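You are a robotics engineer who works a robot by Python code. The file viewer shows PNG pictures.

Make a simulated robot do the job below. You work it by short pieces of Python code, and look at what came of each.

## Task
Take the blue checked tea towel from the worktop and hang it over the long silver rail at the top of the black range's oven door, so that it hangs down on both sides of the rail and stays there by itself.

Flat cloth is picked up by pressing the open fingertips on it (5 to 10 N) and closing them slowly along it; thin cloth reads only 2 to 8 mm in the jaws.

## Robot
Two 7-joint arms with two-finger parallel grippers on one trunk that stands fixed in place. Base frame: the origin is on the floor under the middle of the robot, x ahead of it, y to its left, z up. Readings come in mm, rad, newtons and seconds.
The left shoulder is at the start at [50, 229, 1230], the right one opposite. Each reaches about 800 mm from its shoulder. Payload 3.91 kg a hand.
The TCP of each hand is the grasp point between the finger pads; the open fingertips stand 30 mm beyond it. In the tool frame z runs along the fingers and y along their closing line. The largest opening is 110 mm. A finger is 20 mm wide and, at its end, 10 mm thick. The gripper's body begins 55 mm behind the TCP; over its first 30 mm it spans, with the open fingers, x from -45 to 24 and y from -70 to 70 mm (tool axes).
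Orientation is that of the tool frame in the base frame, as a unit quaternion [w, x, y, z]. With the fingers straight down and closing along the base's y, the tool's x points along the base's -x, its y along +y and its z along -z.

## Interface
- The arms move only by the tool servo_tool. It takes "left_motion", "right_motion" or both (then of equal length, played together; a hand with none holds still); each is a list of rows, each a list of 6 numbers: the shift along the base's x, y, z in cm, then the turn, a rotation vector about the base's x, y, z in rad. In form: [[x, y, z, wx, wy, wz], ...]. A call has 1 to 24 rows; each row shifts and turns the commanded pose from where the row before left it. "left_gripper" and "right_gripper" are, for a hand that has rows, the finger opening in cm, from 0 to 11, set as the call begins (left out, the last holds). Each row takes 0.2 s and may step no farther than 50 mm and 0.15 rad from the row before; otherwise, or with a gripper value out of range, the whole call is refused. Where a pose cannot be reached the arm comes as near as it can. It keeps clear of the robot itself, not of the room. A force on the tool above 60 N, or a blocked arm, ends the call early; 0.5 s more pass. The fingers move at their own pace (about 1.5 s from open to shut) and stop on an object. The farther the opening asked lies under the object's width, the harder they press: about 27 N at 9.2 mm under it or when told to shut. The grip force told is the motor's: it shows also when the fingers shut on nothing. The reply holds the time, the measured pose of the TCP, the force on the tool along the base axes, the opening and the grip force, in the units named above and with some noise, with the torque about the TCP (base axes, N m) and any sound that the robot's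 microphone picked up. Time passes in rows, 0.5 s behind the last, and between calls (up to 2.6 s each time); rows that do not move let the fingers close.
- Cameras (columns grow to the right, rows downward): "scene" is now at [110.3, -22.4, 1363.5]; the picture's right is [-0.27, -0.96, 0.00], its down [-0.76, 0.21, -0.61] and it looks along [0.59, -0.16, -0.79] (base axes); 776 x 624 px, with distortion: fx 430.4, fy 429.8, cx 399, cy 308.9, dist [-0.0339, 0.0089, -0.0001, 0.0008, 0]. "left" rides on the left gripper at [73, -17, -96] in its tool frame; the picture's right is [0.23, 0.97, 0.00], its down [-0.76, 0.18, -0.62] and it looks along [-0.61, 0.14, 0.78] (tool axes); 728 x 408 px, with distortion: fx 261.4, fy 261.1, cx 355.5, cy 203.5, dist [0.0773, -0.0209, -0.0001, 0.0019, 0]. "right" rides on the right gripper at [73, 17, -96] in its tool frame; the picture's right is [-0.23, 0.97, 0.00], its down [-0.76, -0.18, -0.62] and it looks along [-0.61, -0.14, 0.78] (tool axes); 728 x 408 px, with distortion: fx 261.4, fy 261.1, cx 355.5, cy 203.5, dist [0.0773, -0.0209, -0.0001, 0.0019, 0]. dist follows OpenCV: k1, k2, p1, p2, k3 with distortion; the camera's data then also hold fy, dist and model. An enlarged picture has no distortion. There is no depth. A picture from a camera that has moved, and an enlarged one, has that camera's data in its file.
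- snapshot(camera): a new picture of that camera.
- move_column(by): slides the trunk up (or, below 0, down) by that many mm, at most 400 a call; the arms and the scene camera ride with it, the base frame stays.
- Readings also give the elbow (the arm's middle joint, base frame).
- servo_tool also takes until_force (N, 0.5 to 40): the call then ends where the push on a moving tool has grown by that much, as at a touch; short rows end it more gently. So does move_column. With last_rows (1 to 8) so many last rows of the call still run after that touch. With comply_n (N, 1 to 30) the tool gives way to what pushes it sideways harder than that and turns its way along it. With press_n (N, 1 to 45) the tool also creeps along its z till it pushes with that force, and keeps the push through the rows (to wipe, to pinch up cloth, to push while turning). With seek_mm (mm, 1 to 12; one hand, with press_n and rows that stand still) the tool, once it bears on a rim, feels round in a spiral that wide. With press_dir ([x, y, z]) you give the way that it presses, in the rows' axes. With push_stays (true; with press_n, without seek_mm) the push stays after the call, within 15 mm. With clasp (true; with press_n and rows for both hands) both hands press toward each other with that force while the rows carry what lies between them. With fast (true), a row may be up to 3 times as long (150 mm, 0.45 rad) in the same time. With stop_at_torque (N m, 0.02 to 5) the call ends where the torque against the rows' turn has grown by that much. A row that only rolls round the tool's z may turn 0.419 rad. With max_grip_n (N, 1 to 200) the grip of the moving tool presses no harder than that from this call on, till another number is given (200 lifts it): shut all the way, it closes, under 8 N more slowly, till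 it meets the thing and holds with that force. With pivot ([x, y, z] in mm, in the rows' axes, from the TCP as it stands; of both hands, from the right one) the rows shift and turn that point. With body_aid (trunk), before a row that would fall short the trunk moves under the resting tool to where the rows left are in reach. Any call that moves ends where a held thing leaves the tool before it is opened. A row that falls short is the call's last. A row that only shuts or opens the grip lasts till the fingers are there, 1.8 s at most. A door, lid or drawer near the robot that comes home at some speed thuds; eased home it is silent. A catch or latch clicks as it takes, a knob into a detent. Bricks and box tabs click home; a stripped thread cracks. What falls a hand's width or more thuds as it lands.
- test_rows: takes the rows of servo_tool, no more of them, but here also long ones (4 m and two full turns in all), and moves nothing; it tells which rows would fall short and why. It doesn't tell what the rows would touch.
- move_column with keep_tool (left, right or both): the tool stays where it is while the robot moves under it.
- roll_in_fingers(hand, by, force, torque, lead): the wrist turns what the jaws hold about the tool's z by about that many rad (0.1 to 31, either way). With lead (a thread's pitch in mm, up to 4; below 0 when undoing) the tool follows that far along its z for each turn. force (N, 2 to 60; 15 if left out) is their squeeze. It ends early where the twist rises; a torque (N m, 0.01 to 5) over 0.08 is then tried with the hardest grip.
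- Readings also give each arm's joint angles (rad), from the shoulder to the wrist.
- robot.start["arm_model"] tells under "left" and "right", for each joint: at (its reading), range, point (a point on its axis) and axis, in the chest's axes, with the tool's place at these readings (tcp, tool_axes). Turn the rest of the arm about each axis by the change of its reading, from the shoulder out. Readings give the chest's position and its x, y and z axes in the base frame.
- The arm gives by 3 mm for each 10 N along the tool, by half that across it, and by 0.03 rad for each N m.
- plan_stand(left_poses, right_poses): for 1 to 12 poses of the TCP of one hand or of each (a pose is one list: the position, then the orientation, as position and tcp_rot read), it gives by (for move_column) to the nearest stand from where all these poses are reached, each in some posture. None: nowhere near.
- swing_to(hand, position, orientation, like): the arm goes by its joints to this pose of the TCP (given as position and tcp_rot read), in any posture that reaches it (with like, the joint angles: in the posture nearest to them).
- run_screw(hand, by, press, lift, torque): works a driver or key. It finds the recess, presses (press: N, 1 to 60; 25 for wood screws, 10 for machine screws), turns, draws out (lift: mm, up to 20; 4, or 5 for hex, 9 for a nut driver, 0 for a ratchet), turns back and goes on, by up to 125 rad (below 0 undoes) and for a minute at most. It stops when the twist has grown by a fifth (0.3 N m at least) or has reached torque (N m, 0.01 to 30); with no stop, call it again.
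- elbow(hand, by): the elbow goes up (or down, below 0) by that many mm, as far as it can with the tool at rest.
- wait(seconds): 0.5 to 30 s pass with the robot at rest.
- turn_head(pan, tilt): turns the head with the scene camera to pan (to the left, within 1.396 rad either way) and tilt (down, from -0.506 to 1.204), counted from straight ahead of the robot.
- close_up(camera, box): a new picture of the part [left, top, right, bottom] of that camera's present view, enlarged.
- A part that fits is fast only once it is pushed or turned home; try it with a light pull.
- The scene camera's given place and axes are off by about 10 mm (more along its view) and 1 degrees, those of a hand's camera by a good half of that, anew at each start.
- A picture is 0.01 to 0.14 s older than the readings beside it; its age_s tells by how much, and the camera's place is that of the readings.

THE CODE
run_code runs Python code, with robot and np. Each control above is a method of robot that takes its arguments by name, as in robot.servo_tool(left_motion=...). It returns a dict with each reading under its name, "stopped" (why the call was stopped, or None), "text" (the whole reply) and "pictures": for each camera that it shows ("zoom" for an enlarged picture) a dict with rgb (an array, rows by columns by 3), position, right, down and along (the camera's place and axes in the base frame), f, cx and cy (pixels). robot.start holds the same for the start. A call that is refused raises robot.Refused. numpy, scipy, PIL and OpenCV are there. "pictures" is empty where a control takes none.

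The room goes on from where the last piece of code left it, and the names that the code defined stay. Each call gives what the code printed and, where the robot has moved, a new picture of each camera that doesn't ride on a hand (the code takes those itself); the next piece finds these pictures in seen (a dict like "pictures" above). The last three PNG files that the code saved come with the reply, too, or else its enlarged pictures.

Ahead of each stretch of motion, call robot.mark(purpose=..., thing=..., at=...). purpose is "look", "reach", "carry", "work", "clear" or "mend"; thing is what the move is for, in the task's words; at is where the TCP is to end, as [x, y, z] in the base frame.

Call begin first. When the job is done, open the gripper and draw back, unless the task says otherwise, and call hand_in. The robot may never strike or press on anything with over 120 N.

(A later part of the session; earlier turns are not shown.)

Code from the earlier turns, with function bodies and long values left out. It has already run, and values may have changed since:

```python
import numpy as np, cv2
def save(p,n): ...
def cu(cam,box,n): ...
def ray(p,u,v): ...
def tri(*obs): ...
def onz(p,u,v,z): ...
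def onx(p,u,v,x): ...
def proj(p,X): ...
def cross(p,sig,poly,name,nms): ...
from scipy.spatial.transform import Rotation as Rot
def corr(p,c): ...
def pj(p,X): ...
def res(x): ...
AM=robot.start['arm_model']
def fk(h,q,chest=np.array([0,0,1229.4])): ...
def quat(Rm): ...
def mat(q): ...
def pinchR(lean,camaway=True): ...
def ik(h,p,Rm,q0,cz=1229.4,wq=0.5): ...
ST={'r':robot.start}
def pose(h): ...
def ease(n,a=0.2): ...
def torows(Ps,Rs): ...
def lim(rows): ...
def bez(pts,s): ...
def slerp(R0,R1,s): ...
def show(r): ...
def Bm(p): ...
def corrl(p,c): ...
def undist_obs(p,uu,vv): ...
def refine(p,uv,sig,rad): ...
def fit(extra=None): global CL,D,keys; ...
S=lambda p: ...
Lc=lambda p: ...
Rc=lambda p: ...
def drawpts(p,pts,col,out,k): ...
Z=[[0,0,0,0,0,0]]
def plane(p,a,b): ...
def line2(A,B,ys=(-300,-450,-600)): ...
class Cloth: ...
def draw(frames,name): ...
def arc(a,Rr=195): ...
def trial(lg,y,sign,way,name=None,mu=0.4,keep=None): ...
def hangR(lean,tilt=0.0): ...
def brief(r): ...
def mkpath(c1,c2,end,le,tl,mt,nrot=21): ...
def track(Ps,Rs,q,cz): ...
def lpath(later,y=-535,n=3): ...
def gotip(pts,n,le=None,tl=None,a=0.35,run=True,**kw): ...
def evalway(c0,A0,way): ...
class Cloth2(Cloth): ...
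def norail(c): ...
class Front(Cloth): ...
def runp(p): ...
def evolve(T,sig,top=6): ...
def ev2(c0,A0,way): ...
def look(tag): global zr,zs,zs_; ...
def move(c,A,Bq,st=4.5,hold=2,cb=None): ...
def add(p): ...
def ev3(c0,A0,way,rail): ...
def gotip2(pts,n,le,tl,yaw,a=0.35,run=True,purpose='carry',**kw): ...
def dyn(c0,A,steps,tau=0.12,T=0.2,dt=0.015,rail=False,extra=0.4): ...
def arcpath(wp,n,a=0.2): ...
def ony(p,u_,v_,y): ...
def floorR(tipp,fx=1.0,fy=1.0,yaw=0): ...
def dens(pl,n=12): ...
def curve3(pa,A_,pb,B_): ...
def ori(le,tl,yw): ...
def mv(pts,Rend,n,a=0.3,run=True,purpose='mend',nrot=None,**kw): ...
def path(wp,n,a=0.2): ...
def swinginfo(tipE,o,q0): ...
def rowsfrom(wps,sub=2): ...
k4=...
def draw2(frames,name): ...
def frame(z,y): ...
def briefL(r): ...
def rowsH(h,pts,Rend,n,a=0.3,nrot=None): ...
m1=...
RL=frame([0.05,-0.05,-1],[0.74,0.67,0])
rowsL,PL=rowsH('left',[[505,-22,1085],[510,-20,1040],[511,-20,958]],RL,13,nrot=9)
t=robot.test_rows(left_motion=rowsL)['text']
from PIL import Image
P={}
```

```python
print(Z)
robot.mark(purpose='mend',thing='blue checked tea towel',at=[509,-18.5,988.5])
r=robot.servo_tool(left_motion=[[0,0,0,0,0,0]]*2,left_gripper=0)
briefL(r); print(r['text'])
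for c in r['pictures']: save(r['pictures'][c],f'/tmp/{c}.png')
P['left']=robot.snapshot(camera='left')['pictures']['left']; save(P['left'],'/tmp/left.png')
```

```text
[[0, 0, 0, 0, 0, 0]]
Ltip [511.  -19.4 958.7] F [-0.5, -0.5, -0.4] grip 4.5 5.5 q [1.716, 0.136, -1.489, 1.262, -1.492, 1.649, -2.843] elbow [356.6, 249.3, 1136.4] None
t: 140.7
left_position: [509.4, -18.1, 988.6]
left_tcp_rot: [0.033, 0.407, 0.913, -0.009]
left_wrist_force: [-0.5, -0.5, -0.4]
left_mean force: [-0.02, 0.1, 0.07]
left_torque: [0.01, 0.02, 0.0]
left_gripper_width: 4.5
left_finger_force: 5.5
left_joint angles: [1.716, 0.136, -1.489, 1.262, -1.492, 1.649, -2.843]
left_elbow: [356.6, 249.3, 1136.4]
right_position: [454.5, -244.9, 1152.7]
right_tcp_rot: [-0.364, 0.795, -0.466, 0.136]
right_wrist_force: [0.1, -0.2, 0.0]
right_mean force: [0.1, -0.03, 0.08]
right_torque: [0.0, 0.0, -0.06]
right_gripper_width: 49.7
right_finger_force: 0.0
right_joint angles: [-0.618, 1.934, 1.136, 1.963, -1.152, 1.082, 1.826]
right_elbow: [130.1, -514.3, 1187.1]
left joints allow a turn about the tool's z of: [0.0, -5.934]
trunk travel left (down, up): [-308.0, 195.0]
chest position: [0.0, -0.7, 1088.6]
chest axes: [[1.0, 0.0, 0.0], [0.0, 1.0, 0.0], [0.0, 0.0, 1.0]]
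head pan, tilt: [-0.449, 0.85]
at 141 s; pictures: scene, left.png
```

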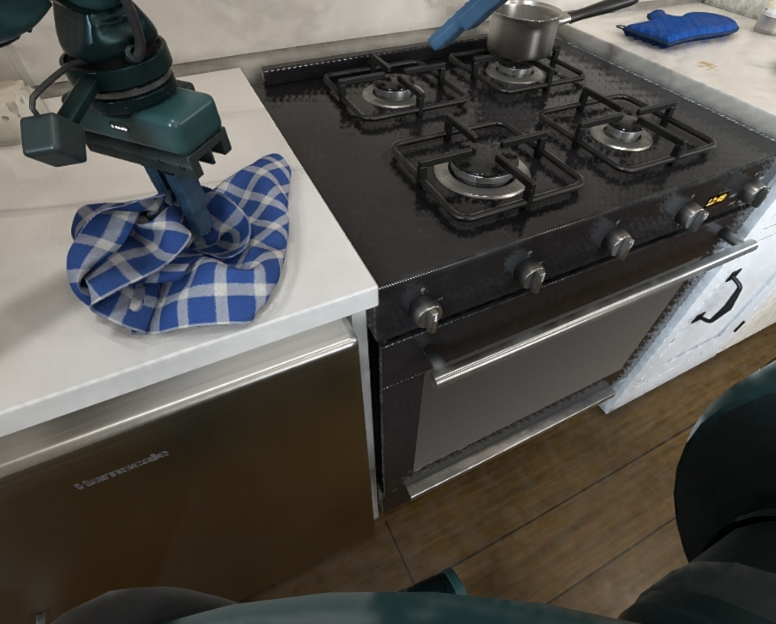

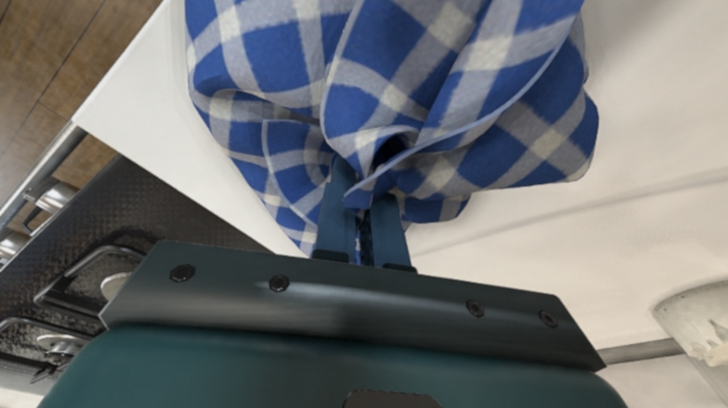

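```python
a=cu('left',[240,80,480,280],'/tmp/a.png'); b=cu('scene',[50,120,310,340],'/tmp/b.png')
r=robot.snapshot(camera='left'); print({k:v for k,v in r.items() if 'grip' in k or 'finger' in k})
```

```text
/tmp/a.png (409, 728, 3) {'position': array([ 442.2,   27.5, 1079.8]), 'right': array([ 0.571,  0.821, -0.007]), 'down': array([ 0.608, -0.417,  0.676]), 'along': array([ 0.551, -0.391, -0.737]), 'f': 540.2, 'cx': 355.7, 'cy': 251.3, 'age_s': 0.019}
/tmp/b.png (628, 776, 3) {'position': array([ 108.7,  -38.3, 1226.9]), 'right': array([-0.434, -0.901,  0.   ]), 'down': array([-0.677,  0.326, -0.66 ]), 'along': array([ 0.595, -0.287, -0.751]), 'f': 1198.5, 'cx': 1010.6, 'cy': 539.7, 'age_s': 0.028}
{}
at 141 s; pictures: a.png, b.png
```

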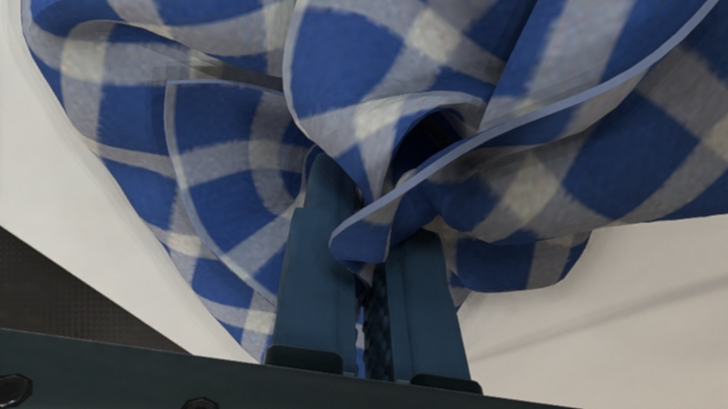

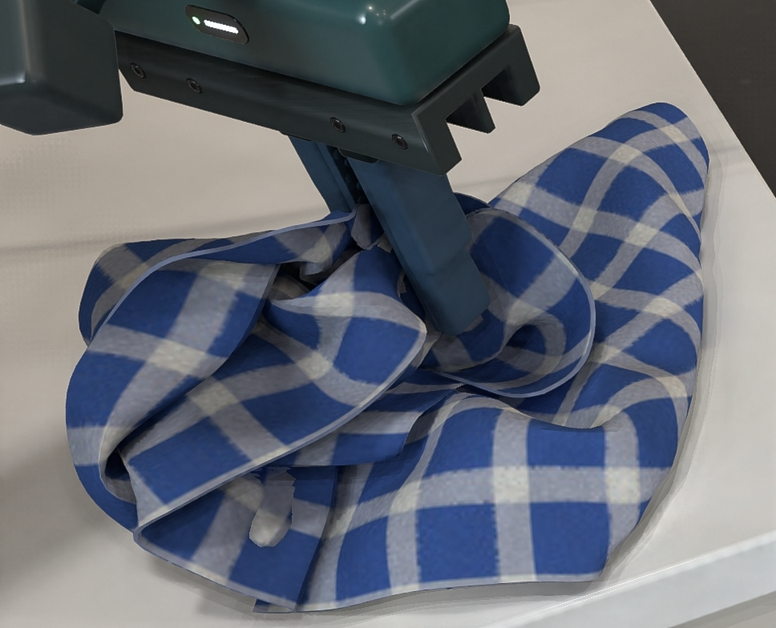

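```python
robot.mark(purpose='mend',thing='blue checked tea towel',at=[509,-18,1178])
r=robot.move_column(by=190); briefL(r); print(r['chest position'],r['trunk travel left (down, up)'])
for c in ['left','right']:
    P[c]=robot.snapshot(camera=c)['pictures'][c]; save(P[c],f'/tmp/{c}.png')
```

```text
Ltip [ 511.1  -19.7 1148.7] F [0.7, -0.1, 0.2] grip 4.4 5.7 q [1.714, 0.136, -1.491, 1.26, -1.494, 1.646, -2.845] elbow [353.6, 247.0, 1324.3] None
[0.3, 0.2, 1278.8] [-498.0, 5.0]
at 144 s; pictures: scene, left.png, right.png
```

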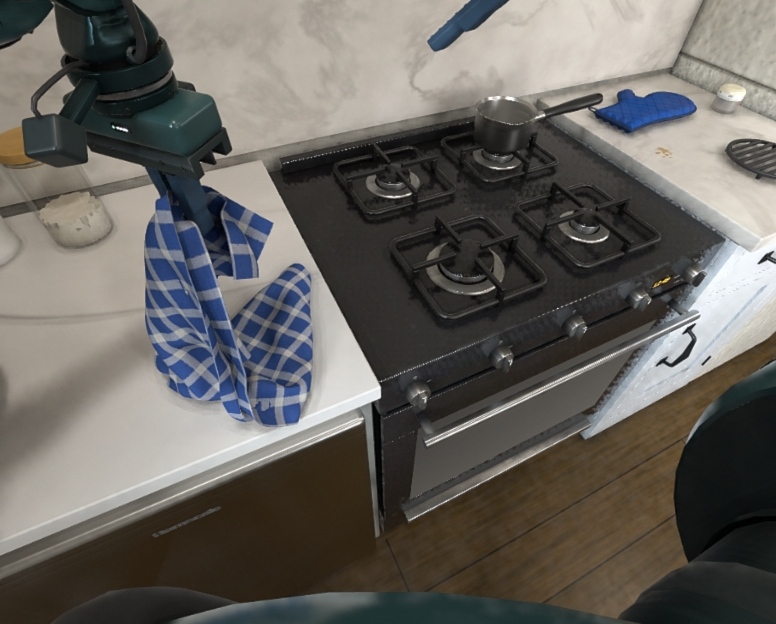

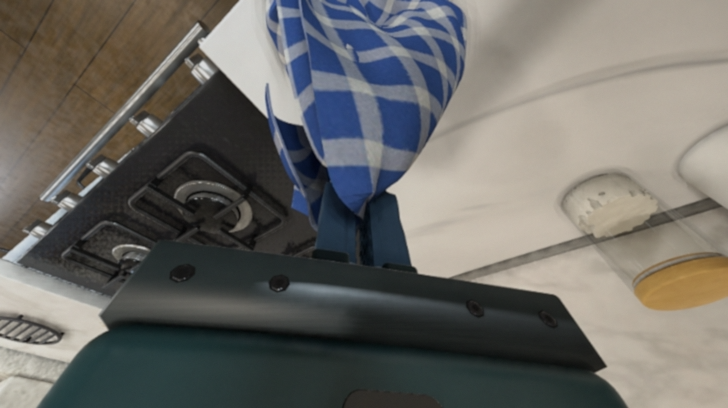

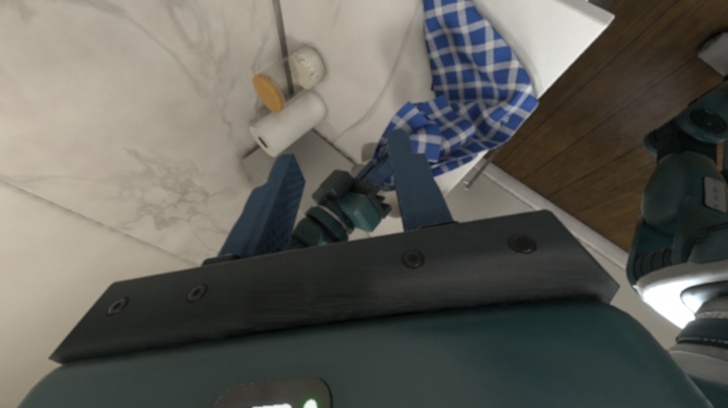

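```python
a=cu('scene',[100,150,360,440],'/tmp/a.png'); b=cu('scene',[150,160,300,300],'/tmp/b.png'); c=cu('right',[340,0,560,200],'/tmp/c.png')
```

```text
/tmp/a.png (628, 776, 3) {'position': array([ 108.7,  -38.3, 1417.7]), 'right': array([-0.434, -0.901,  0.   ]), 'down': array([-0.677,  0.326, -0.66 ]), 'along': array([ 0.595, -0.287, -0.751]), 'f': 914.0, 'cx': 753.2, 'cy': 344.3, 'age_s': 0.027}
/tmp/b.png (628, 776, 3) {'position': array([ 108.7,  -38.3, 1417.7]), 'right': array([-0.434, -0.901,  0.   ]), 'down': array([-0.677,  0.326, -0.66 ]), 'along': array([ 0.595, -0.287, -0.751]), 'f': 1899.9, 'cx': 1165.2, 'cy': 667.9, 'age_s': 0.027}
/tmp/c.png (409, 728, 3) {'position': array([ 428.4, -354.3, 1388.5]), 'right': array([-0.747, -0.102, -0.657]), 'down': array([-0.633,  0.412,  0.655]), 'along': array([ 0.204,  0.905, -0.373]), 'f': 553.2, 'cx': 172.6, 'cy': 415.6, 'age_s': 0.025}
at 144 s; pictures: a.png, b.png, c.png
```

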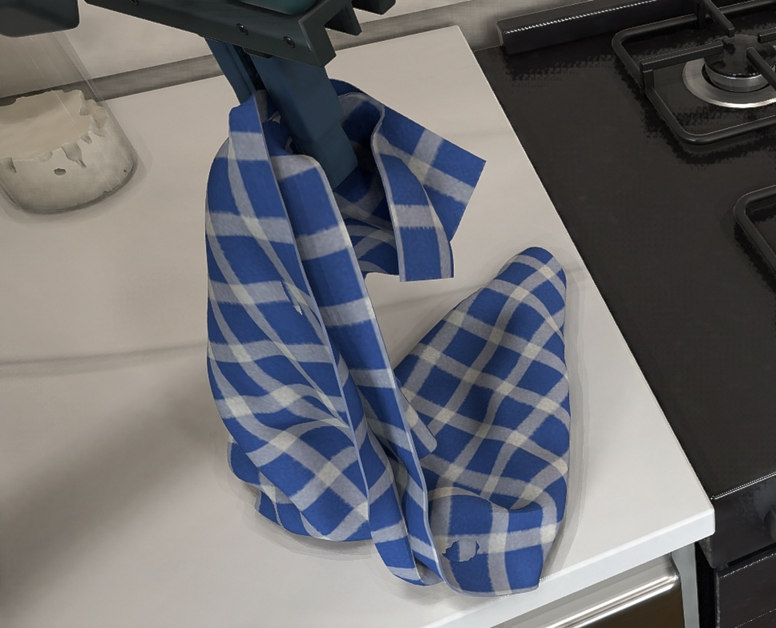

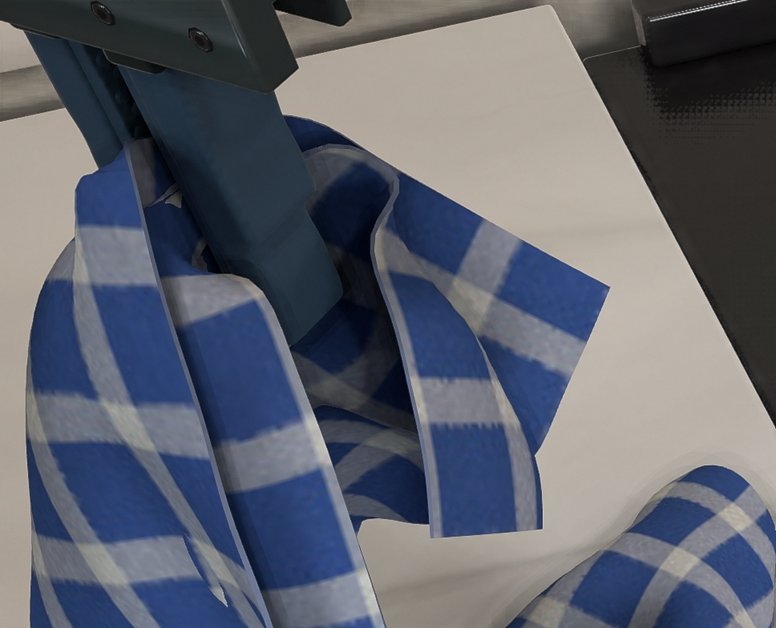

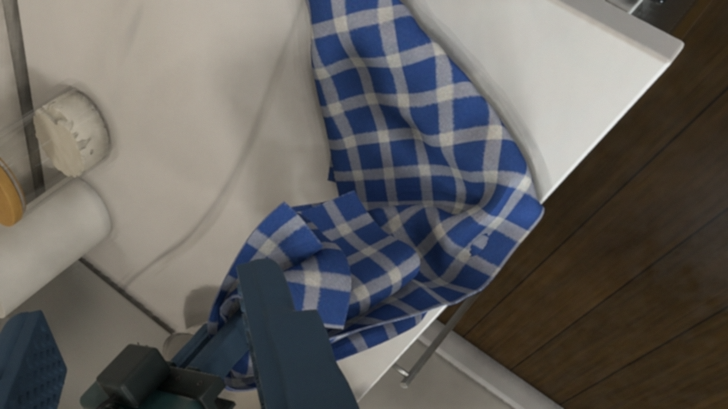

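```python
d=cu('right',[400,80,500,160],'/tmp/d.png'); e=cu('left',[220,40,420,260],'/tmp/e.png')
print(tri((S(a),486,160),(Rc(c),285,203)), tri((S(a),400,281),(Rc(c),342,328)))
im=Image.open('/tmp/d.png'); im.resize((1456,818),Image.LANCZOS).save('/tmp/d2.png')
```

```text
/tmp/d.png (409, 728, 3) {'position': array([ 428.4, -354.3, 1388.5]), 'right': array([-0.747, -0.102, -0.657]), 'down': array([-0.633,  0.412,  0.655]), 'along': array([ 0.204,  0.905, -0.373]), 'f': 1353.8, 'cx': -113.9, 'cy': 628.8, 'age_s': 0.025}
/tmp/e.png (409, 728, 3) {'position': array([ 443.3,   26.4, 1269.9]), 'right': array([ 0.572,  0.82 , -0.007]), 'down': array([ 0.607, -0.417,  0.676]), 'along': array([ 0.551, -0.391, -0.737]), 'f': 495.1, 'cx': 429.4, 'cy': 301.9, 'age_s': 0.018}
(array([ 524.3,  -95.3, 1120. ]), [0.3, 0.3]) (array([ 449.3,  -37. , 1124.6]), [0.6, 0.6])
at 144 s; pictures: d.png, e.png, d2.png
```

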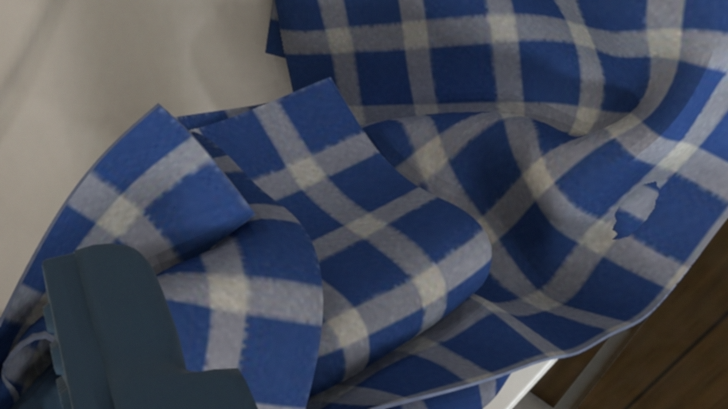

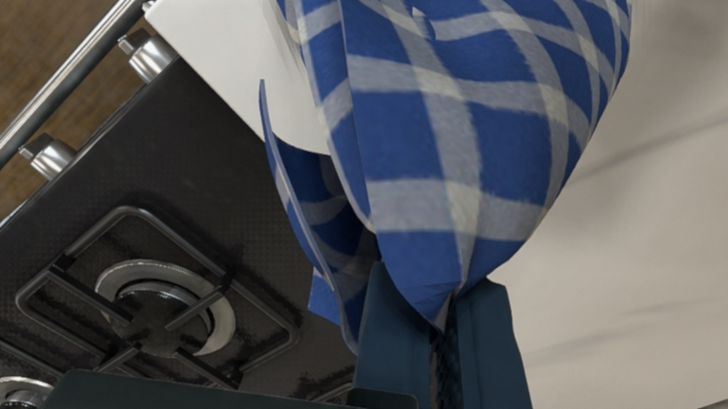

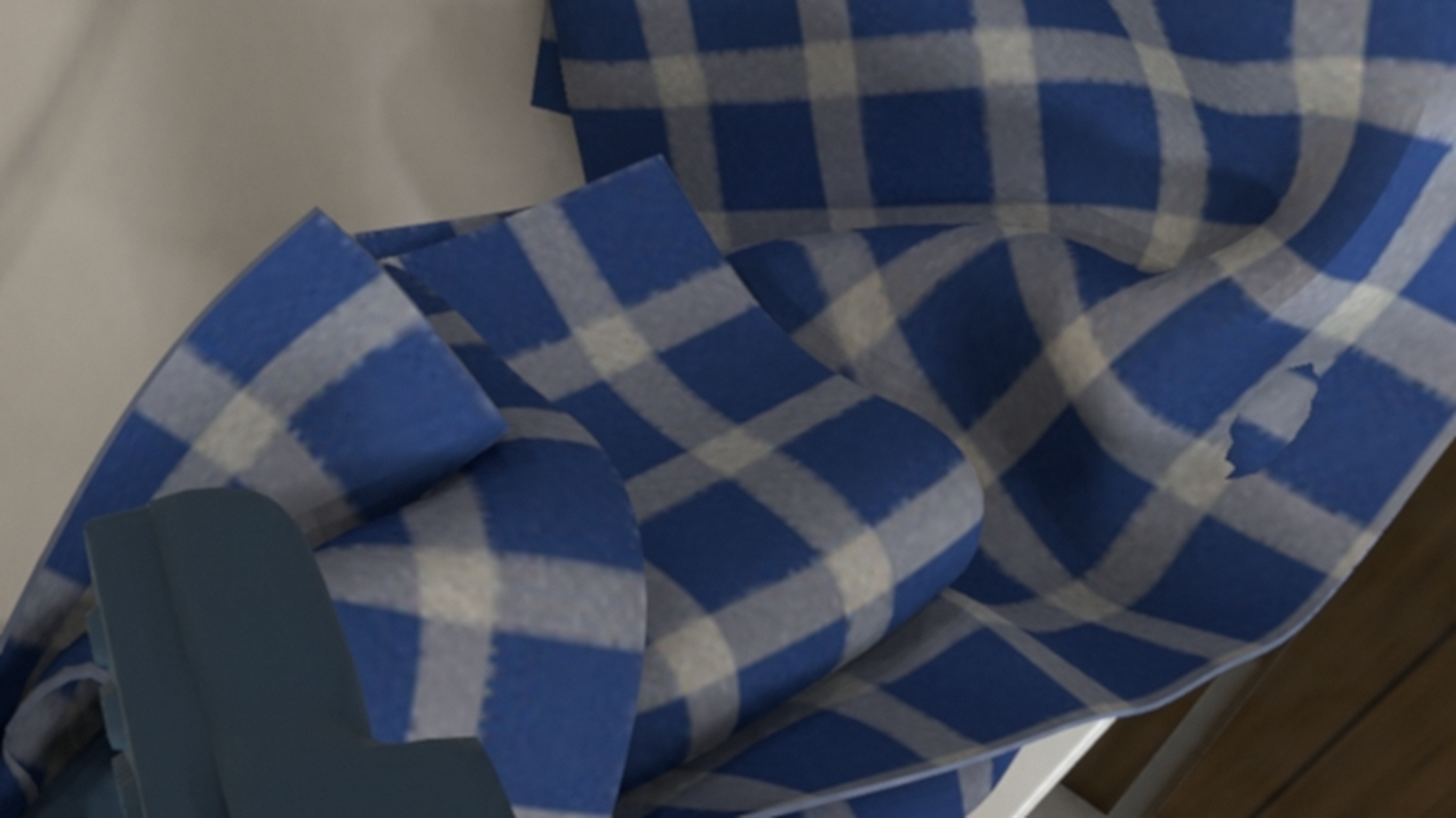

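```python
print(AM['right']['range']); print(AM['left']['range'])
o,dd=ray(Rc(d),330,79)
for z in [930,950,970,990,1010]:
    X=o+dd*(z-o[2])/dd[2]; print(X.round(0),proj(S(a),X).round(0), np.linalg.norm(X-[511,-20,1175]).round(0))
rng=np.random.default_rng(0)
def iks(h,p,R,cz,n=30):
    lo,hi=np.array(AM[h]['range']).T; out=[]
    for i in range(n):
        q,e=ik(h,p,R,rng.uniform(lo,hi),cz,wq=0.05)
        if e<1.5: out.append(np.r_[q,fk(h,q,np.array([0,0,cz]))[2][3]])
    return np.array(out)
np.set_printoptions(suppress=True,linewidth=160)
for nm,yv in [('cam above',(1,0,0)),('cam below',(-1,0,0))]:
    R=frame((0,1,0),yv); p=np.array([520,-70,1050.])
    s=iks('right',p,R,1279); s=s[s[:,1]<1.57]; print(nm); print(s[np.argsort(s[:,0])].round(2))
```

```text
[[-1.15192, 2.96706], [-0.40143, 2.56563], [-2.56563, 2.56563], [0.03491, 2.51327], [-2.86234, 2.86234], [-2.00713, 2.00713], [-3.00197, 3.00197]]
[[-1.15192, 2.96706], [-0.40143, 2.56563], [-2.56563, 2.56563], [0.03491, 2.51327], [-2.86234, 2.86234], [-2.00713, 2.00713], [-3.00197, 3.00197]]
[536.  29. 930.] [[349. 441.]] 251.0
[531.  12. 950.] [[368. 419.]] 228.0
[526.  -5. 970.] [[388. 396.]] 206.0
[521. -21. 990.] [[409. 372.]] 185.0
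[ 516.  -38. 1010.] [[431. 347.]] 166.0
cam above
[[   0.52    0.04    0.04    1.21   -1.54    1.62   -1.4   221.29 -243.41 1020.21]
 [   0.52    0.12   -0.06    1.21   -1.44    1.55   -1.41  220.7  -263.41 1021.72]
 [   0.53    0.17   -0.14    1.21   -1.37    1.5    -1.42  220.97 -277.33 1024.14]
 [   0.56   -0.15    0.33    1.21   -1.83    1.82   -1.43  228.54 -189.64 1027.82]
 [   0.57   -0.18    0.38    1.22    1.26   -1.86    1.7   230.52 -180.96 1030.76]
 [   0.6    -0.24    0.49    1.22    1.15   -1.93    1.68  235.41 -163.61 1038.45]
 [   0.69    0.5    -0.75    1.21   -0.78    1.17   -1.61  239.32 -365.12 1073.71]
 [   0.75    0.54   -0.87    1.21   -0.66    1.12   -1.66  245.09 -375.96 1087.01]
 [   0.78    0.57   -0.94    1.21   -0.59    1.1    -1.7   248.7  -381.45 1095.17]
 [   0.79    0.57   -0.96    1.21   -0.58    1.1    -1.7   249.38 -382.38 1096.68]
 [   0.84    0.59   -1.05    1.21   -0.49    1.07   -1.75  254.27 -388.34 1107.54]
 [   1.01    0.65   -1.38    1.21   -0.18    1.02   -1.92  271.63 -400.42 1144.8 ]
 [   1.15    0.65   -1.63    1.21    0.05    1.01   -2.05  284.87 -402.04 1172.19]
 [   1.28    0.64   -1.87    1.21   -2.86   -1.03    0.96  298.44 -397.73 1199.5 ]
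 [   1.28    0.64   -1.87    1.21   -2.86   -1.03    0.96  298.44 -397.73 1199.5 ]
 [   1.39    0.6    -2.08    1.21   -2.67   -1.07    0.85  310.31 -388.94 1222.67]
 [   1.61   -0.29    2.57    1.21    2.08    1.97   -2.56  350.84 -151.65 1273.69]]
cam below
[[   0.52    0.03    0.05    1.22    1.58   -1.63   -1.4   221.34 -240.81 1020.12]
 [   0.54    0.22   -0.22    1.22    1.85   -1.45   -1.43  221.74 -291.76 1027.83]
 [   0.6    -0.24    0.49    1.22    1.15   -1.92   -1.47  235.18 -164.12 1038.13]
 [   0.6     0.38   -0.5     1.22    2.13   -1.28   -1.51  229.04 -336.16 1048.83]
 [   0.69    0.5    -0.75    1.22    2.36   -1.17   -1.6   239.19 -365.11 1073.58]
 [   0.77    0.56   -0.92    1.22    2.53   -1.11   -1.68  247.52 -379.96 1092.68]
 [   1.11    0.66   -1.56    1.22   -0.01    1.01    1.13  280.96 -402.25 1164.3 ]
 [   1.16    0.65   -1.64    1.22    0.06    1.01    1.08  285.63 -402.03 1173.86]
 [   1.2     0.65   -1.71    1.22    0.13    1.02    1.04  289.57 -401.28 1181.85]
 [   1.28    0.64   -1.87    1.22    0.28    1.03    0.96  298.27 -397.86 1199.24]
 [   1.28    0.64   -1.87    1.22   -2.86   -1.03   -2.19  298.4  -397.81 1199.54]
 [   1.28    0.64   -1.87    1.22   -2.86   -1.03   -2.19  298.4  -397.81 1199.54]
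 [   1.28    0.64   -1.87    1.22   -2.86   -1.03   -2.19  298.4  -397.81 1199.54]
 [   1.28    0.64   -1.87    1.22   -2.86   -1.03   -2.19  298.4  -397.81 1199.54]
 [   1.61   -0.29    2.57    1.22    2.08    1.97    0.58  350.83 -151.6  1273.76]
 [   1.61    0.42   -2.57    1.22   -2.2    -1.24   -2.51  337.75 -345.97 1273.29]]
at 144 s; pictures: none, as the robot has not moved
```

```python
f1=cu('scene',[215,250,335,380],'/tmp/f1.png'); f2=cu('right',[400,0,560,120],'/tmp/f2.png'); f3=cu('left',[250,0,480,130],'/tmp/f3.png')
for uv in [(400,370),(440,320),(520,255),(540,247),(562,270),(567,400),(560,520),(540,590)]:
    print(uv,onz(S(a),*uv,922))
for uv in [(310,0),(313,70),(330,180),(340,193),(400,0),(520,150),(543,210)]:
    print(uv,onz(Rc(c),*uv,922))
```

```text
/tmp/f1.png (628, 776, 3) {'position': array([ 108.7,  -38.3, 1417.7]), 'right': array([-0.434, -0.901,  0.   ]), 'down': array([-0.677,  0.326, -0.66 ]), 'along': array([ 0.595, -0.287, -0.751]), 'f': 2061.9, 'cx': 985.7, 'cy': 284.5, 'age_s': 0.027}
/tmp/f2.png (409, 728, 3) {'position': array([ 428.4, -354.3, 1388.5]), 'right': array([-0.747, -0.102, -0.657]), 'down': array([-0.633,  0.412,  0.655]), 'along': array([ 0.204,  0.905, -0.373]), 'f': 920.4, 'cx': -55.0, 'cy': 690.3, 'age_s': 0.025}
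/tmp/f3.png (409, 728, 3) {'position': array([ 443.3,   26.4, 1269.9]), 'right': array([ 0.572,  0.82 , -0.007]), 'down': array([ 0.607, -0.417,  0.676]), 'along': array([ 0.551, -0.391, -0.737]), 'f': 843.7, 'cx': 335.5, 'cy': 637.2, 'age_s': 0.018}
(400, 370) [589.3 -12.2 922. ]
(440, 320) [624.4 -48.2 922. ]
(520, 255) [ 666.6 -120.4  922. ]
(540, 247) [ 668.9 -137.1  922. ]
(562, 270) [ 636.9 -144.5  922. ]
(567, 400) [ 515.1 -107.9  922. ]
(560, 520) [428.6 -74.7 922. ]
(540, 590) [389.6 -49.9 922. ]
(310, 0) [643.3 -91.6 922. ]
(313, 70) [621.1 -44.2 922. ]
(330, 180) [565.3  40.7 922. ]
(340, 193) [550.1  46.9 922. ]
(400, 0) [ 572.3 -122.6  922. ]
(520, 150) [436.1 -76.6 922. ]
(543, 210) [392.8 -47.1 922. ]
at 144 s; pictures: f1.png, f2.png, f3.png
```

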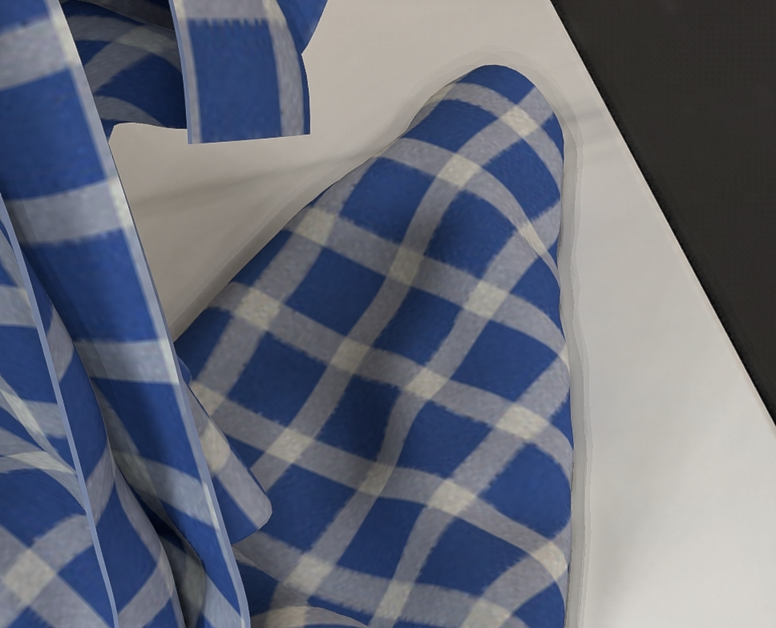

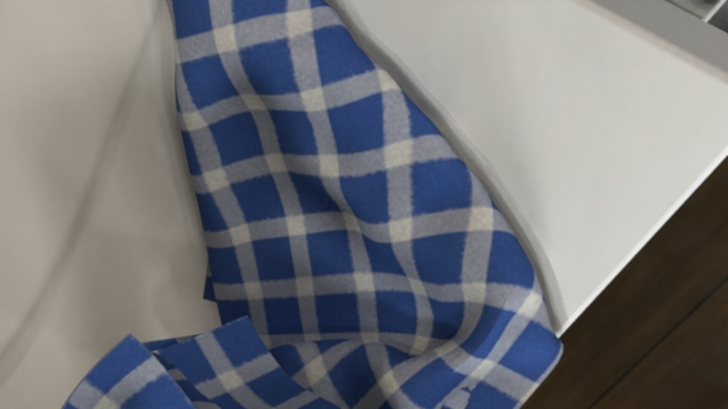

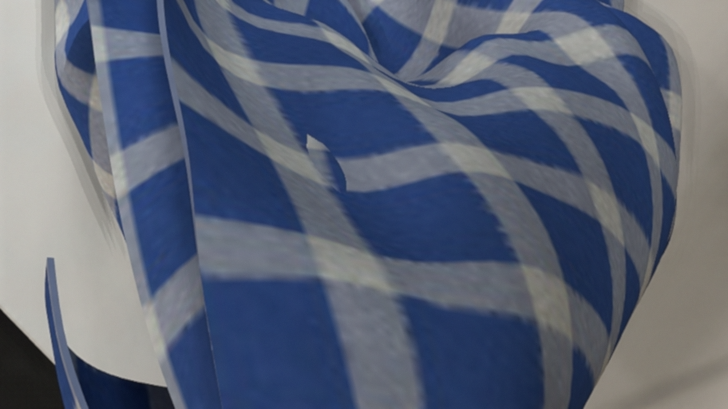

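```python
qn=np.array(ST['r']['right_joint angles']); print(qn)
cz=1279
for tip,zv in [((560,-270,1075),(-0.3,0.95,0.0)),((560,-270,1090),(-0.3,0.95,-0.15))]:
    zv=np.array(zv)/np.linalg.norm(zv)
    for nm,yv in [('above',(1,0,0)),('below',(-1,0,0))]:
        R=frame(zv,yv); p=np.array(tip)-30*zv
        q,e=ik('right',p,R,np.array([0.9,0.8,-1.0,1.0,-0.4,1.4,-1.8 if nm=='above' else 1.3]),cz)
        print(tip,nm,q.round(2),round(e,1))
        for s in np.linspace(0,1,9):
            Pq,Rq,pts=fk('right',qn+(q-qn)*s,np.array([0,0,cz])); print('   ',(Pq+30*Rq[:,2]).round(0),Rq[:,2].round(2),pts[3].round(0),pts[5].round(0))
```

```text
[-0.637  1.93   1.155  1.965 -1.161  1.086  1.829]
(560, -270, 1075) above [ 1.25  0.53 -1.71  0.24 -0.    2.01 -1.98] 40.0
    [ 471. -231. 1322.] [ 0.55  0.45 -0.7 ] [ 132. -513. 1376.] [ 349. -331. 1476.]
    [ 476. -355. 1288.] [ 0.52  0.47 -0.71] [  90. -531. 1339.] [ 362. -459. 1445.]
    [ 460. -435. 1227.] [ 0.46  0.61 -0.64] [  70. -539. 1287.] [ 358. -569. 1368.]
    [ 446. -461. 1153.] [ 0.41  0.78 -0.48] [  73. -535. 1231.] [ 357. -632. 1258.]
    [ 447. -441. 1085.] [ 0.33  0.91 -0.27] [ 101. -519. 1181.] [ 374. -640. 1144.]
    [ 460. -392. 1039.] [ 0.22  0.97 -0.07] [ 148. -493. 1147.] [ 411. -606. 1055.]
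    [ 481. -337. 1021.] [0.09 0.99 0.04] [ 206. -457. 1137.] [ 461. -556. 1011.]
    [ 508. -290. 1034.] [-0.05  1.    0.05] [ 264. -414. 1151.] [ 519. -509. 1022.]
    [ 539. -256. 1082.] [-0.18  0.98 -0.05] [ 313. -368. 1189.] [ 578. -472. 1094.]
(560, -270, 1075) below [ 1.25  0.53 -1.71  0.24 -0.    2.01  1.16] 40.0
    [ 471. -231. 1322.] [ 0.55  0.45 -0.7 ] [ 132. -513. 1376.] [ 349. -331. 1476.]
    [ 476. -355. 1288.] [ 0.52  0.47 -0.71] [  90. -531. 1339.] [ 362. -459. 1445.]
    [ 460. -435. 1227.] [ 0.46  0.61 -0.64] [  70. -539. 1287.] [ 358. -569. 1368.]
    [ 446. -461. 1153.] [ 0.41  0.78 -0.48] [  73. -535. 1231.] [ 357. -632. 1258.]
    [ 447. -441. 1085.] [ 0.33  0.91 -0.27] [ 101. -519. 1181.] [ 374. -640. 1144.]
    [ 460. -392. 1039.] [ 0.22  0.97 -0.07] [ 148. -493. 1147.] [ 411. -606. 1055.]
    [ 481. -337. 1021.] [0.09 0.99 0.04] [ 206. -457. 1137.] [ 461. -556. 1012.]
    [ 508. -290. 1034.] [-0.05  1.    0.05] [ 264. -414. 1151.] [ 519. -509. 1023.]
    [ 539. -256. 1082.] [-0.18  0.98 -0.05] [ 313. -368. 1189.] [ 578. -472. 1094.]
(560, -270, 1090) above [ 1.35  0.52 -1.86  0.23 -0.    2.01 -1.95] 28.0
    [ 471. -231. 1322.] [ 0.55  0.45 -0.7 ] [ 132. -513. 1376.] [ 349. -331. 1476.]
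    [ 476. -357. 1285.] [ 0.51  0.47 -0.72] [  90. -531. 1338.] [ 363. -461. 1443.]
    [ 459. -436. 1220.] [ 0.46  0.61 -0.65] [  70. -539. 1286.] [ 359. -570. 1363.]
    [ 446. -458. 1143.] [ 0.39  0.78 -0.49] [  75. -535. 1229.] [ 360. -630. 1250.]
    [ 447. -433. 1075.] [ 0.3   0.91 -0.28] [ 106. -518. 1180.] [ 381. -633. 1136.]
    [ 461. -381. 1031.] [ 0.18  0.98 -0.1 ] [ 157. -491. 1150.] [ 421. -597. 1053.]
    [ 483. -327. 1017.] [ 0.04  1.   -0.01] [ 216. -454. 1145.] [ 473. -547. 1019.]
    [ 511. -286. 1036.] [-0.1   0.99 -0.04] [ 274. -412. 1166.] [ 533. -505. 1044.]
    [ 545. -261. 1093.] [-0.21  0.96 -0.19] [ 321. -365. 1211.] [ 591. -472. 1134.]
(560, -270, 1090) below [ 1.35  0.52 -1.86  0.23 -0.    2.01  1.19] 27.9
    [ 471. -231. 1322.] [ 0.55  0.45 -0.7 ] [ 132. -513. 1376.] [ 349. -331. 1476.]
    [ 476. -357. 1285.] [ 0.51  0.47 -0.72] [  90. -531. 1338.] [ 363. -461. 1443.]
    [ 459. -436. 1220.] [ 0.46  0.61 -0.65] [  70. -539. 1286.] [ 359. -570. 1363.]
    [ 446. -458. 1143.] [ 0.39  0.78 -0.49] [  75. -535. 1229.] [ 360. -630. 1250.]
    [ 447. -433. 1075.] [ 0.3   0.91 -0.28] [ 106. -518. 1180.] [ 381. -633. 1136.]
    [ 461. -381. 1031.] [ 0.18  0.98 -0.1 ] [ 157. -491. 1150.] [ 421. -597. 1053.]
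    [ 483. -327. 1017.] [ 0.04  1.   -0.01] [ 216. -454. 1145.] [ 473. -547. 1019.]
    [ 511. -286. 1036.] [-0.1   0.99 -0.04] [ 274. -412. 1166.] [ 533. -505. 1044.]
    [ 545. -261. 1093.] [-0.21  0.96 -0.19] [ 321. -365. 1211.] [ 591. -472. 1134.]
at 144 s; pictures: none, as the robot has not moved
```

```python
pl,Rl=pose('left'); ql=np.array(ST['r']['left_joint angles'])
Rz=lambda d_:Rot.from_rotvec([0,0,np.radians(d_)]).as_matrix()
for tip in [(511,-20,1149),(440,-40,1180),(420,-80,1180),(400,-120,1180),(350,-120,1180)]:
    for yw in [0,-15,-30,-45]:
        R=Rz(yw)@Rl; p=np.array(tip)-30*R[:,2]
        q,e=ik('left',p,R,ql,1279); el=fk('left',q,np.array([0,0,1279]))[2][3]
        rows,_=rowsH('left',[tip],R,10)
        print(tip,yw,q.round(2),round(e,1),el.round(0),robot.test_rows(left_motion=rows)['text'][:130])
```

```text
(511, -20, 1149) 0 [ 1.72  0.13 -1.49  1.26 -1.49  1.65 -2.85] 0.0 [ 356.  250. 1325.] every row is in reach
(511, -20, 1149) -15 [ 1.66  0.15 -1.42  1.33 -1.57  1.68 -3.  ] 16.5 [ 358.  257. 1311.] every row is in reach
(511, -20, 1149) -30 [ 1.71  0.2  -1.49  1.49 -1.57  1.59 -3.  ] 56.6 [ 354.  271. 1325.] left hand would fall short: row 5, 6, 7, 8 (row 5: joint 7 at its end (1 is at the shoulder); short by 0.0 mm and 0.07 rad; anothe
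(511, -20, 1149) -45 [ 1.84  0.23 -1.66  1.64 -1.57  1.41 -3.  ] 95.9 [ 346.  280. 1358.] left hand would fall short: row 4, 5, 6, 7, 8, 9 (row 4: joint 7 at its end (1 is at the shoulder); short by 2.0 mm and 0.122 rad;
(440, -40, 1180) 0 [ 1.78  0.15 -1.44  1.5  -1.42  1.69 -2.61] 0.0 [ 352.  255. 1345.] every row is in reach
(440, -40, 1180) -15 [ 1.76  0.15 -1.43  1.49 -1.42  1.69 -2.88] 0.0 [ 353.  256. 1341.] every row is in reach
(440, -40, 1180) -30 [ 1.62  0.13 -1.25  1.55 -1.57  1.82 -3.  ] 20.7 [ 359.  252. 1302.] left hand would fall short: row 6, 7, 8, 9 (row 6: joint 7 at its end (1 is at the shoulder); short by 5.0 mm and 0.035 rad; anoth
(440, -40, 1180) -45 [ 1.65  0.16 -1.29  1.67 -1.57  1.78 -3.  ] 62.8 [ 358.  259. 1309.] left hand would fall short: row 4, 5, 6, 7, 8, 9 (row 4: joint 7 at its end (1 is at the shoulder); short by 4.0 mm and 0.035 rad;
(420, -80, 1180) 0 [ 1.79  0.04 -1.44  1.45 -1.42  1.68 -2.54] 0.0 [ 353.  220. 1348.] every row is in reach
(420, -80, 1180) -15 [ 1.77  0.04 -1.42  1.45 -1.42  1.69 -2.81] 0.0 [ 354.  222. 1344.] every row is in reach
(420, -80, 1180) -30 [ 1.63  0.02 -1.26  1.48 -1.57  1.82 -3.  ] 9.5 [ 359.  216. 1304.] left hand would fall short: row 8, 10 (row 8: joint 7 at its end (1 is at the shoulder); short by 14.0 mm and 0.07 rad; another po
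(420, -80, 1180) -45 [ 1.65  0.05 -1.29  1.61 -1.57  1.77 -3.  ] 51.4 [ 359.  225. 1310.] left hand would fall short: row 5, 6, 7, 8, 9 (row 5: joint 7 at its end (1 is at the shoulder); short by 15.0 mm and 0.122 rad; a
(400, -120, 1180) 0 [ 1.8  -0.08 -1.44  1.39 -1.42  1.67 -2.48] 0.0 [ 349.  184. 1351.] every row is in reach
(400, -120, 1180) -15 [ 1.78 -0.08 -1.42  1.39 -1.42  1.68 -2.75] 0.0 [ 350.  185. 1347.] every row is in reach
(400, -120, 1180) -30 [ 1.65 -0.1  -1.27  1.39 -1.57  1.81 -3.  ] 0.9 [ 355.  178. 1309.] every row is in reach
(400, -120, 1180) -45 [ 1.66 -0.06 -1.29  1.53 -1.57  1.76 -3.  ] 42.3 [ 356.  190. 1313.] left hand would fall short: row 5, 6, 7, 8, 9 (row 5: joint 7 at its end (1 is at the shoulder); short by 12.0 mm and 0.07 rad; an
(350, -120, 1180) 0 [ 1.82 -0.07 -1.42  1.56 -1.38  1.66 -2.32] 0.0 [ 348.  187. 1357.] every row is in reach
(350, -120, 1180) -15 [ 1.8  -0.07 -1.41  1.56 -1.39  1.67 -2.58] 0.0 [ 349.  189. 1351.] every row is in reach
(350, -120, 1180) -30 [ 1.78 -0.06 -1.39  1.56 -1.39  1.68 -2.85] 0.0 [ 351.  190. 1346.] every row is in reach
(350, -120, 1180) -45 [ 1.6  -0.1  -1.22  1.6  -1.57  1.85 -3.  ] 15.8 [ 356.  179. 1295.] left hand would fall short: row 7, 8, 9 (row 7: joint 7 at its end (1 is at the shoulder); short by 15.0 mm and 0.07 rad; another
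at 144 s; pictures: scene
```

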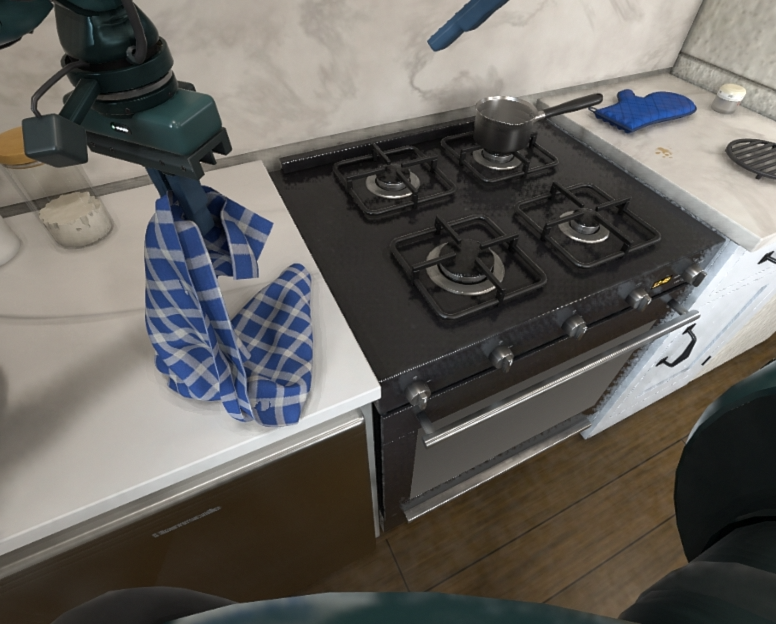

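```python
zv=np.array([-0.08,1,-0.05]); zv/=np.linalg.norm(zv); R=frame(zv,(1,0,0)); tip=np.array([450,-275,1105.]); p=tip-30*zv
q,e=ik('right',p,R,np.array([0.9,0.8,-1.2,1.1,-0.3,1.4,-1.8]),1279); print(q.round(2),e)
for s in np.linspace(0,1,9):
    Pq,Rq,pts=fk('right',qn+(q-qn)*s,np.array([0,0,cz])); print('   ',(Pq+30*Rq[:,2]).round(0),Rq[:,2].round(2),pts[3].round(0),pts[5].round(0))
robot.mark(purpose='mend',thing='blue checked tea towel',at=[float(v) for v in p])
try:
    r=robot.swing_to(hand='right',position=[float(v) for v in p],orientation=[float(v) for v in quat(R)],like=[float(v) for v in q]); brief(r)
    P['right']=robot.snapshot(camera='right')['pictures']['right']; save(P['right'],'/tmp/right.png')
except robot.Refused as ex: print('REF',ex)
```

```text
[ 0.92  1.11 -1.14  1.23 -0.25  1.55 -1.81] 0.00044871630414512444
    [ 471. -231. 1322.] [ 0.55  0.45 -0.7 ] [ 132. -513. 1376.] [ 349. -331. 1476.]
    [ 468. -299. 1295.] [ 0.51  0.46 -0.73] [ 102. -525. 1358.] [ 357. -400. 1456.]
    [ 458. -348. 1263.] [ 0.45  0.53 -0.72] [  81. -534. 1332.] [ 360. -466. 1421.]
    [ 446. -375. 1226.] [ 0.38  0.65 -0.66] [  70. -538. 1300.] [ 362. -518. 1371.]
    [ 438. -380. 1189.] [ 0.31  0.77 -0.55] [  72. -539. 1267.] [ 369. -550. 1311.]
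    [ 435. -367. 1157.] [ 0.23  0.88 -0.41] [  85. -535. 1236.] [ 385. -561. 1248.]
    [ 438. -341. 1132.] [ 0.13  0.95 -0.27] [ 109. -526. 1211.] [ 408. -551. 1191.]
    [ 443. -308. 1114.] [ 0.03  0.99 -0.14] [ 141. -514. 1196.] [ 437. -526. 1146.]
    [ 450. -275. 1105.] [-0.08  1.   -0.05] [ 177. -499. 1192.] [ 468. -494. 1116.]
tip [ 450.4 -274.3 1105.7] F [0.4, -1.0, 0.1] grip 49.7 0.0 q [0.878, 1.105, -1.073, 1.236, -0.281, 1.559, -1.789] elbow [174.4, -494.6, 1184.3] None []
at 149 s; pictures: scene, right.png
```

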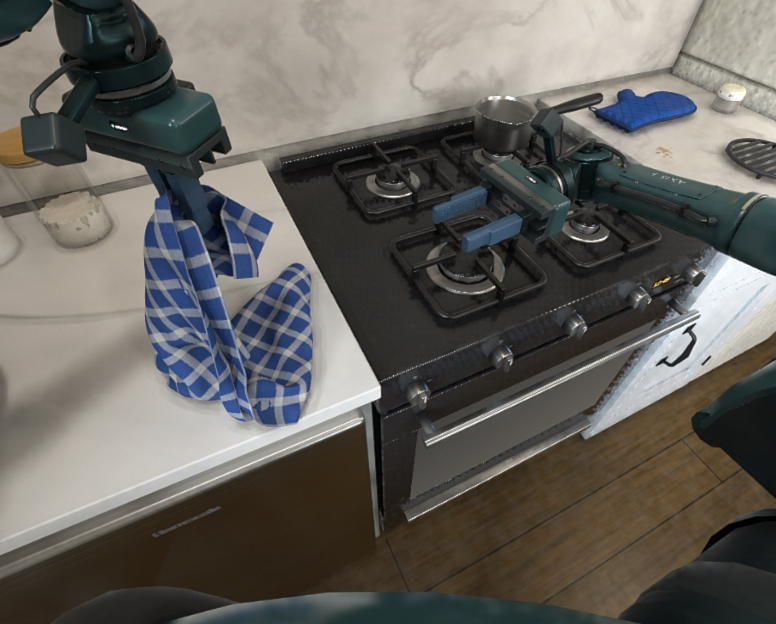

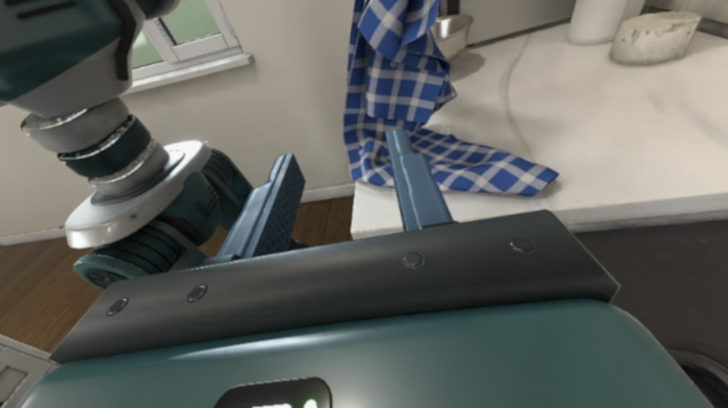

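```python
g=cu('right',[320,0,500,150],'/tmp/g.png')
Image.open('/tmp/g.png').crop((150,0,600,409)).resize((1125,1022),Image.LANCZOS).save('/tmp/g2.png')
```

```text
/tmp/g.png (409, 728, 3) {'position': array([ 476.7, -394.8, 1183.3]), 'right': array([ 0.971,  0.065, -0.232]), 'down': array([-0.13 , -0.672, -0.729]), 'along': array([-0.203,  0.738, -0.644]), 'f': 741.0, 'cx': 214.5, 'cy': 556.7, 'age_s': 0.025}
at 149 s; pictures: g.png, g2.png
```

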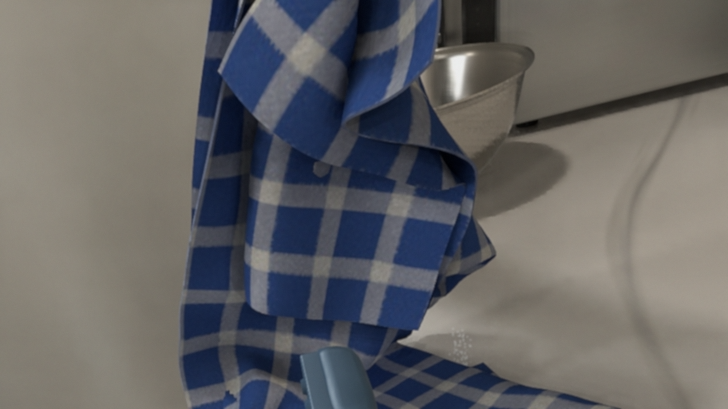

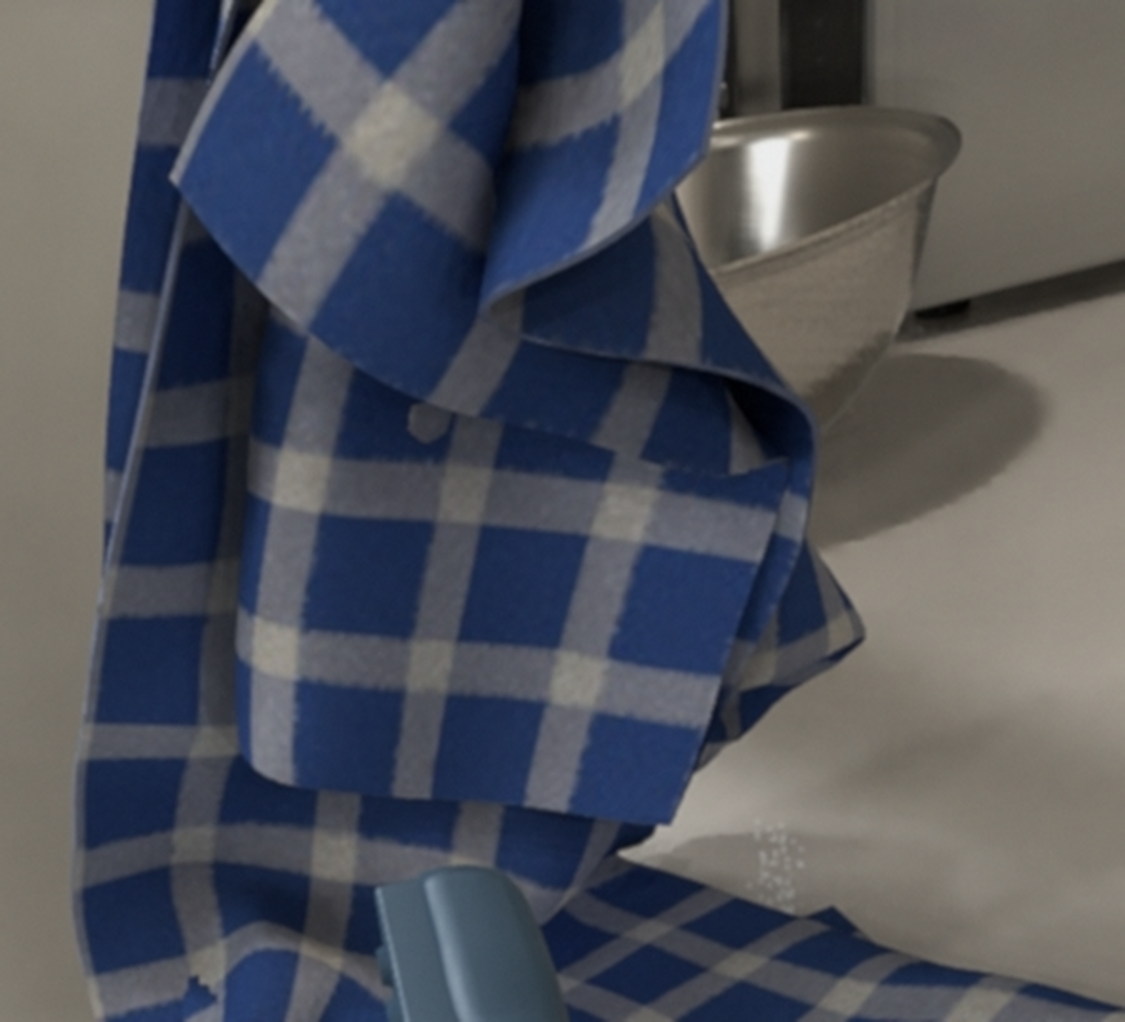

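```python
G=lambda u,v:(Rc(g),150+u/2.5-0.3,v/2.5-0.3); D=lambda u,v:(Rc(d),u/2-0.25,v/2-0.25)
for nm,dd_,gg in [('spine corner',(660,157),(670,825)),('s6',(532,210),(712,700)),('s5',(400,262),(765,540)),('L1 s1',(645,600),(285,315)),('L1 s2',(565,425),(460,410)),('L1 s3',(465,328),(620,455)),
   ('L2 corner',(317,210),(705,150)),('L2 s1',(405,295),(615,235)),('L2 bend',(505,425),(485,305)),('x61',(612,345),(577,680)),('x62',(732,452),(430,665)),('x63',(860,572),(275,650)),('L1 x11',(455,595),(390,130))]:
    print(nm,tri(D(*dd_),G(*gg)))
print(tri((S(a),400,281),G(172,180)))
```

```text
spine corner (array([522.1, -17.7, 985.2]), [0.1, 0.1])
s6 (array([ 532.2,  -14.8, 1009.3]), [0.1, 0.1])
s5 (array([ 541.8,  -17.7, 1039.6]), [1.4, 1.4])
L1 s1 (array([ 464. ,  -59.6, 1107.4]), [0.4, 0.4])
L1 s2 (array([ 490. ,  -56.9, 1086.7]), [1.0, 1.0])
L1 s3 (array([ 515.6,  -44.1, 1069.7]), [0.4, 0.4])
L2 corner (array([ 524.8,  -97.2, 1121.8]), [0.2, 0.2])
L2 s1 (array([ 513.2,  -83.8, 1111.6]), [0.3, 0.3])
L2 bend (array([ 494.7,  -66.5, 1103.1]), [0.0, 0.0])
x61 (array([ 506.6,   -7.3, 1016.3]), [0.3, 0.3])
x62 (array([ 477.4,  -15. , 1029. ]), [0.1, 0.1])
x63 (array([ 447.8,  -21.5, 1041.3]), [0.2, 0.2])
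L1 x11 (array([ 483.9,  -61.7, 1128.3]), [0.2, 0.2])
(array([ 447.8,  -37.2, 1125.8]), [0.4, 0.4])
at 149 s; pictures: none, as the robot has not moved
```

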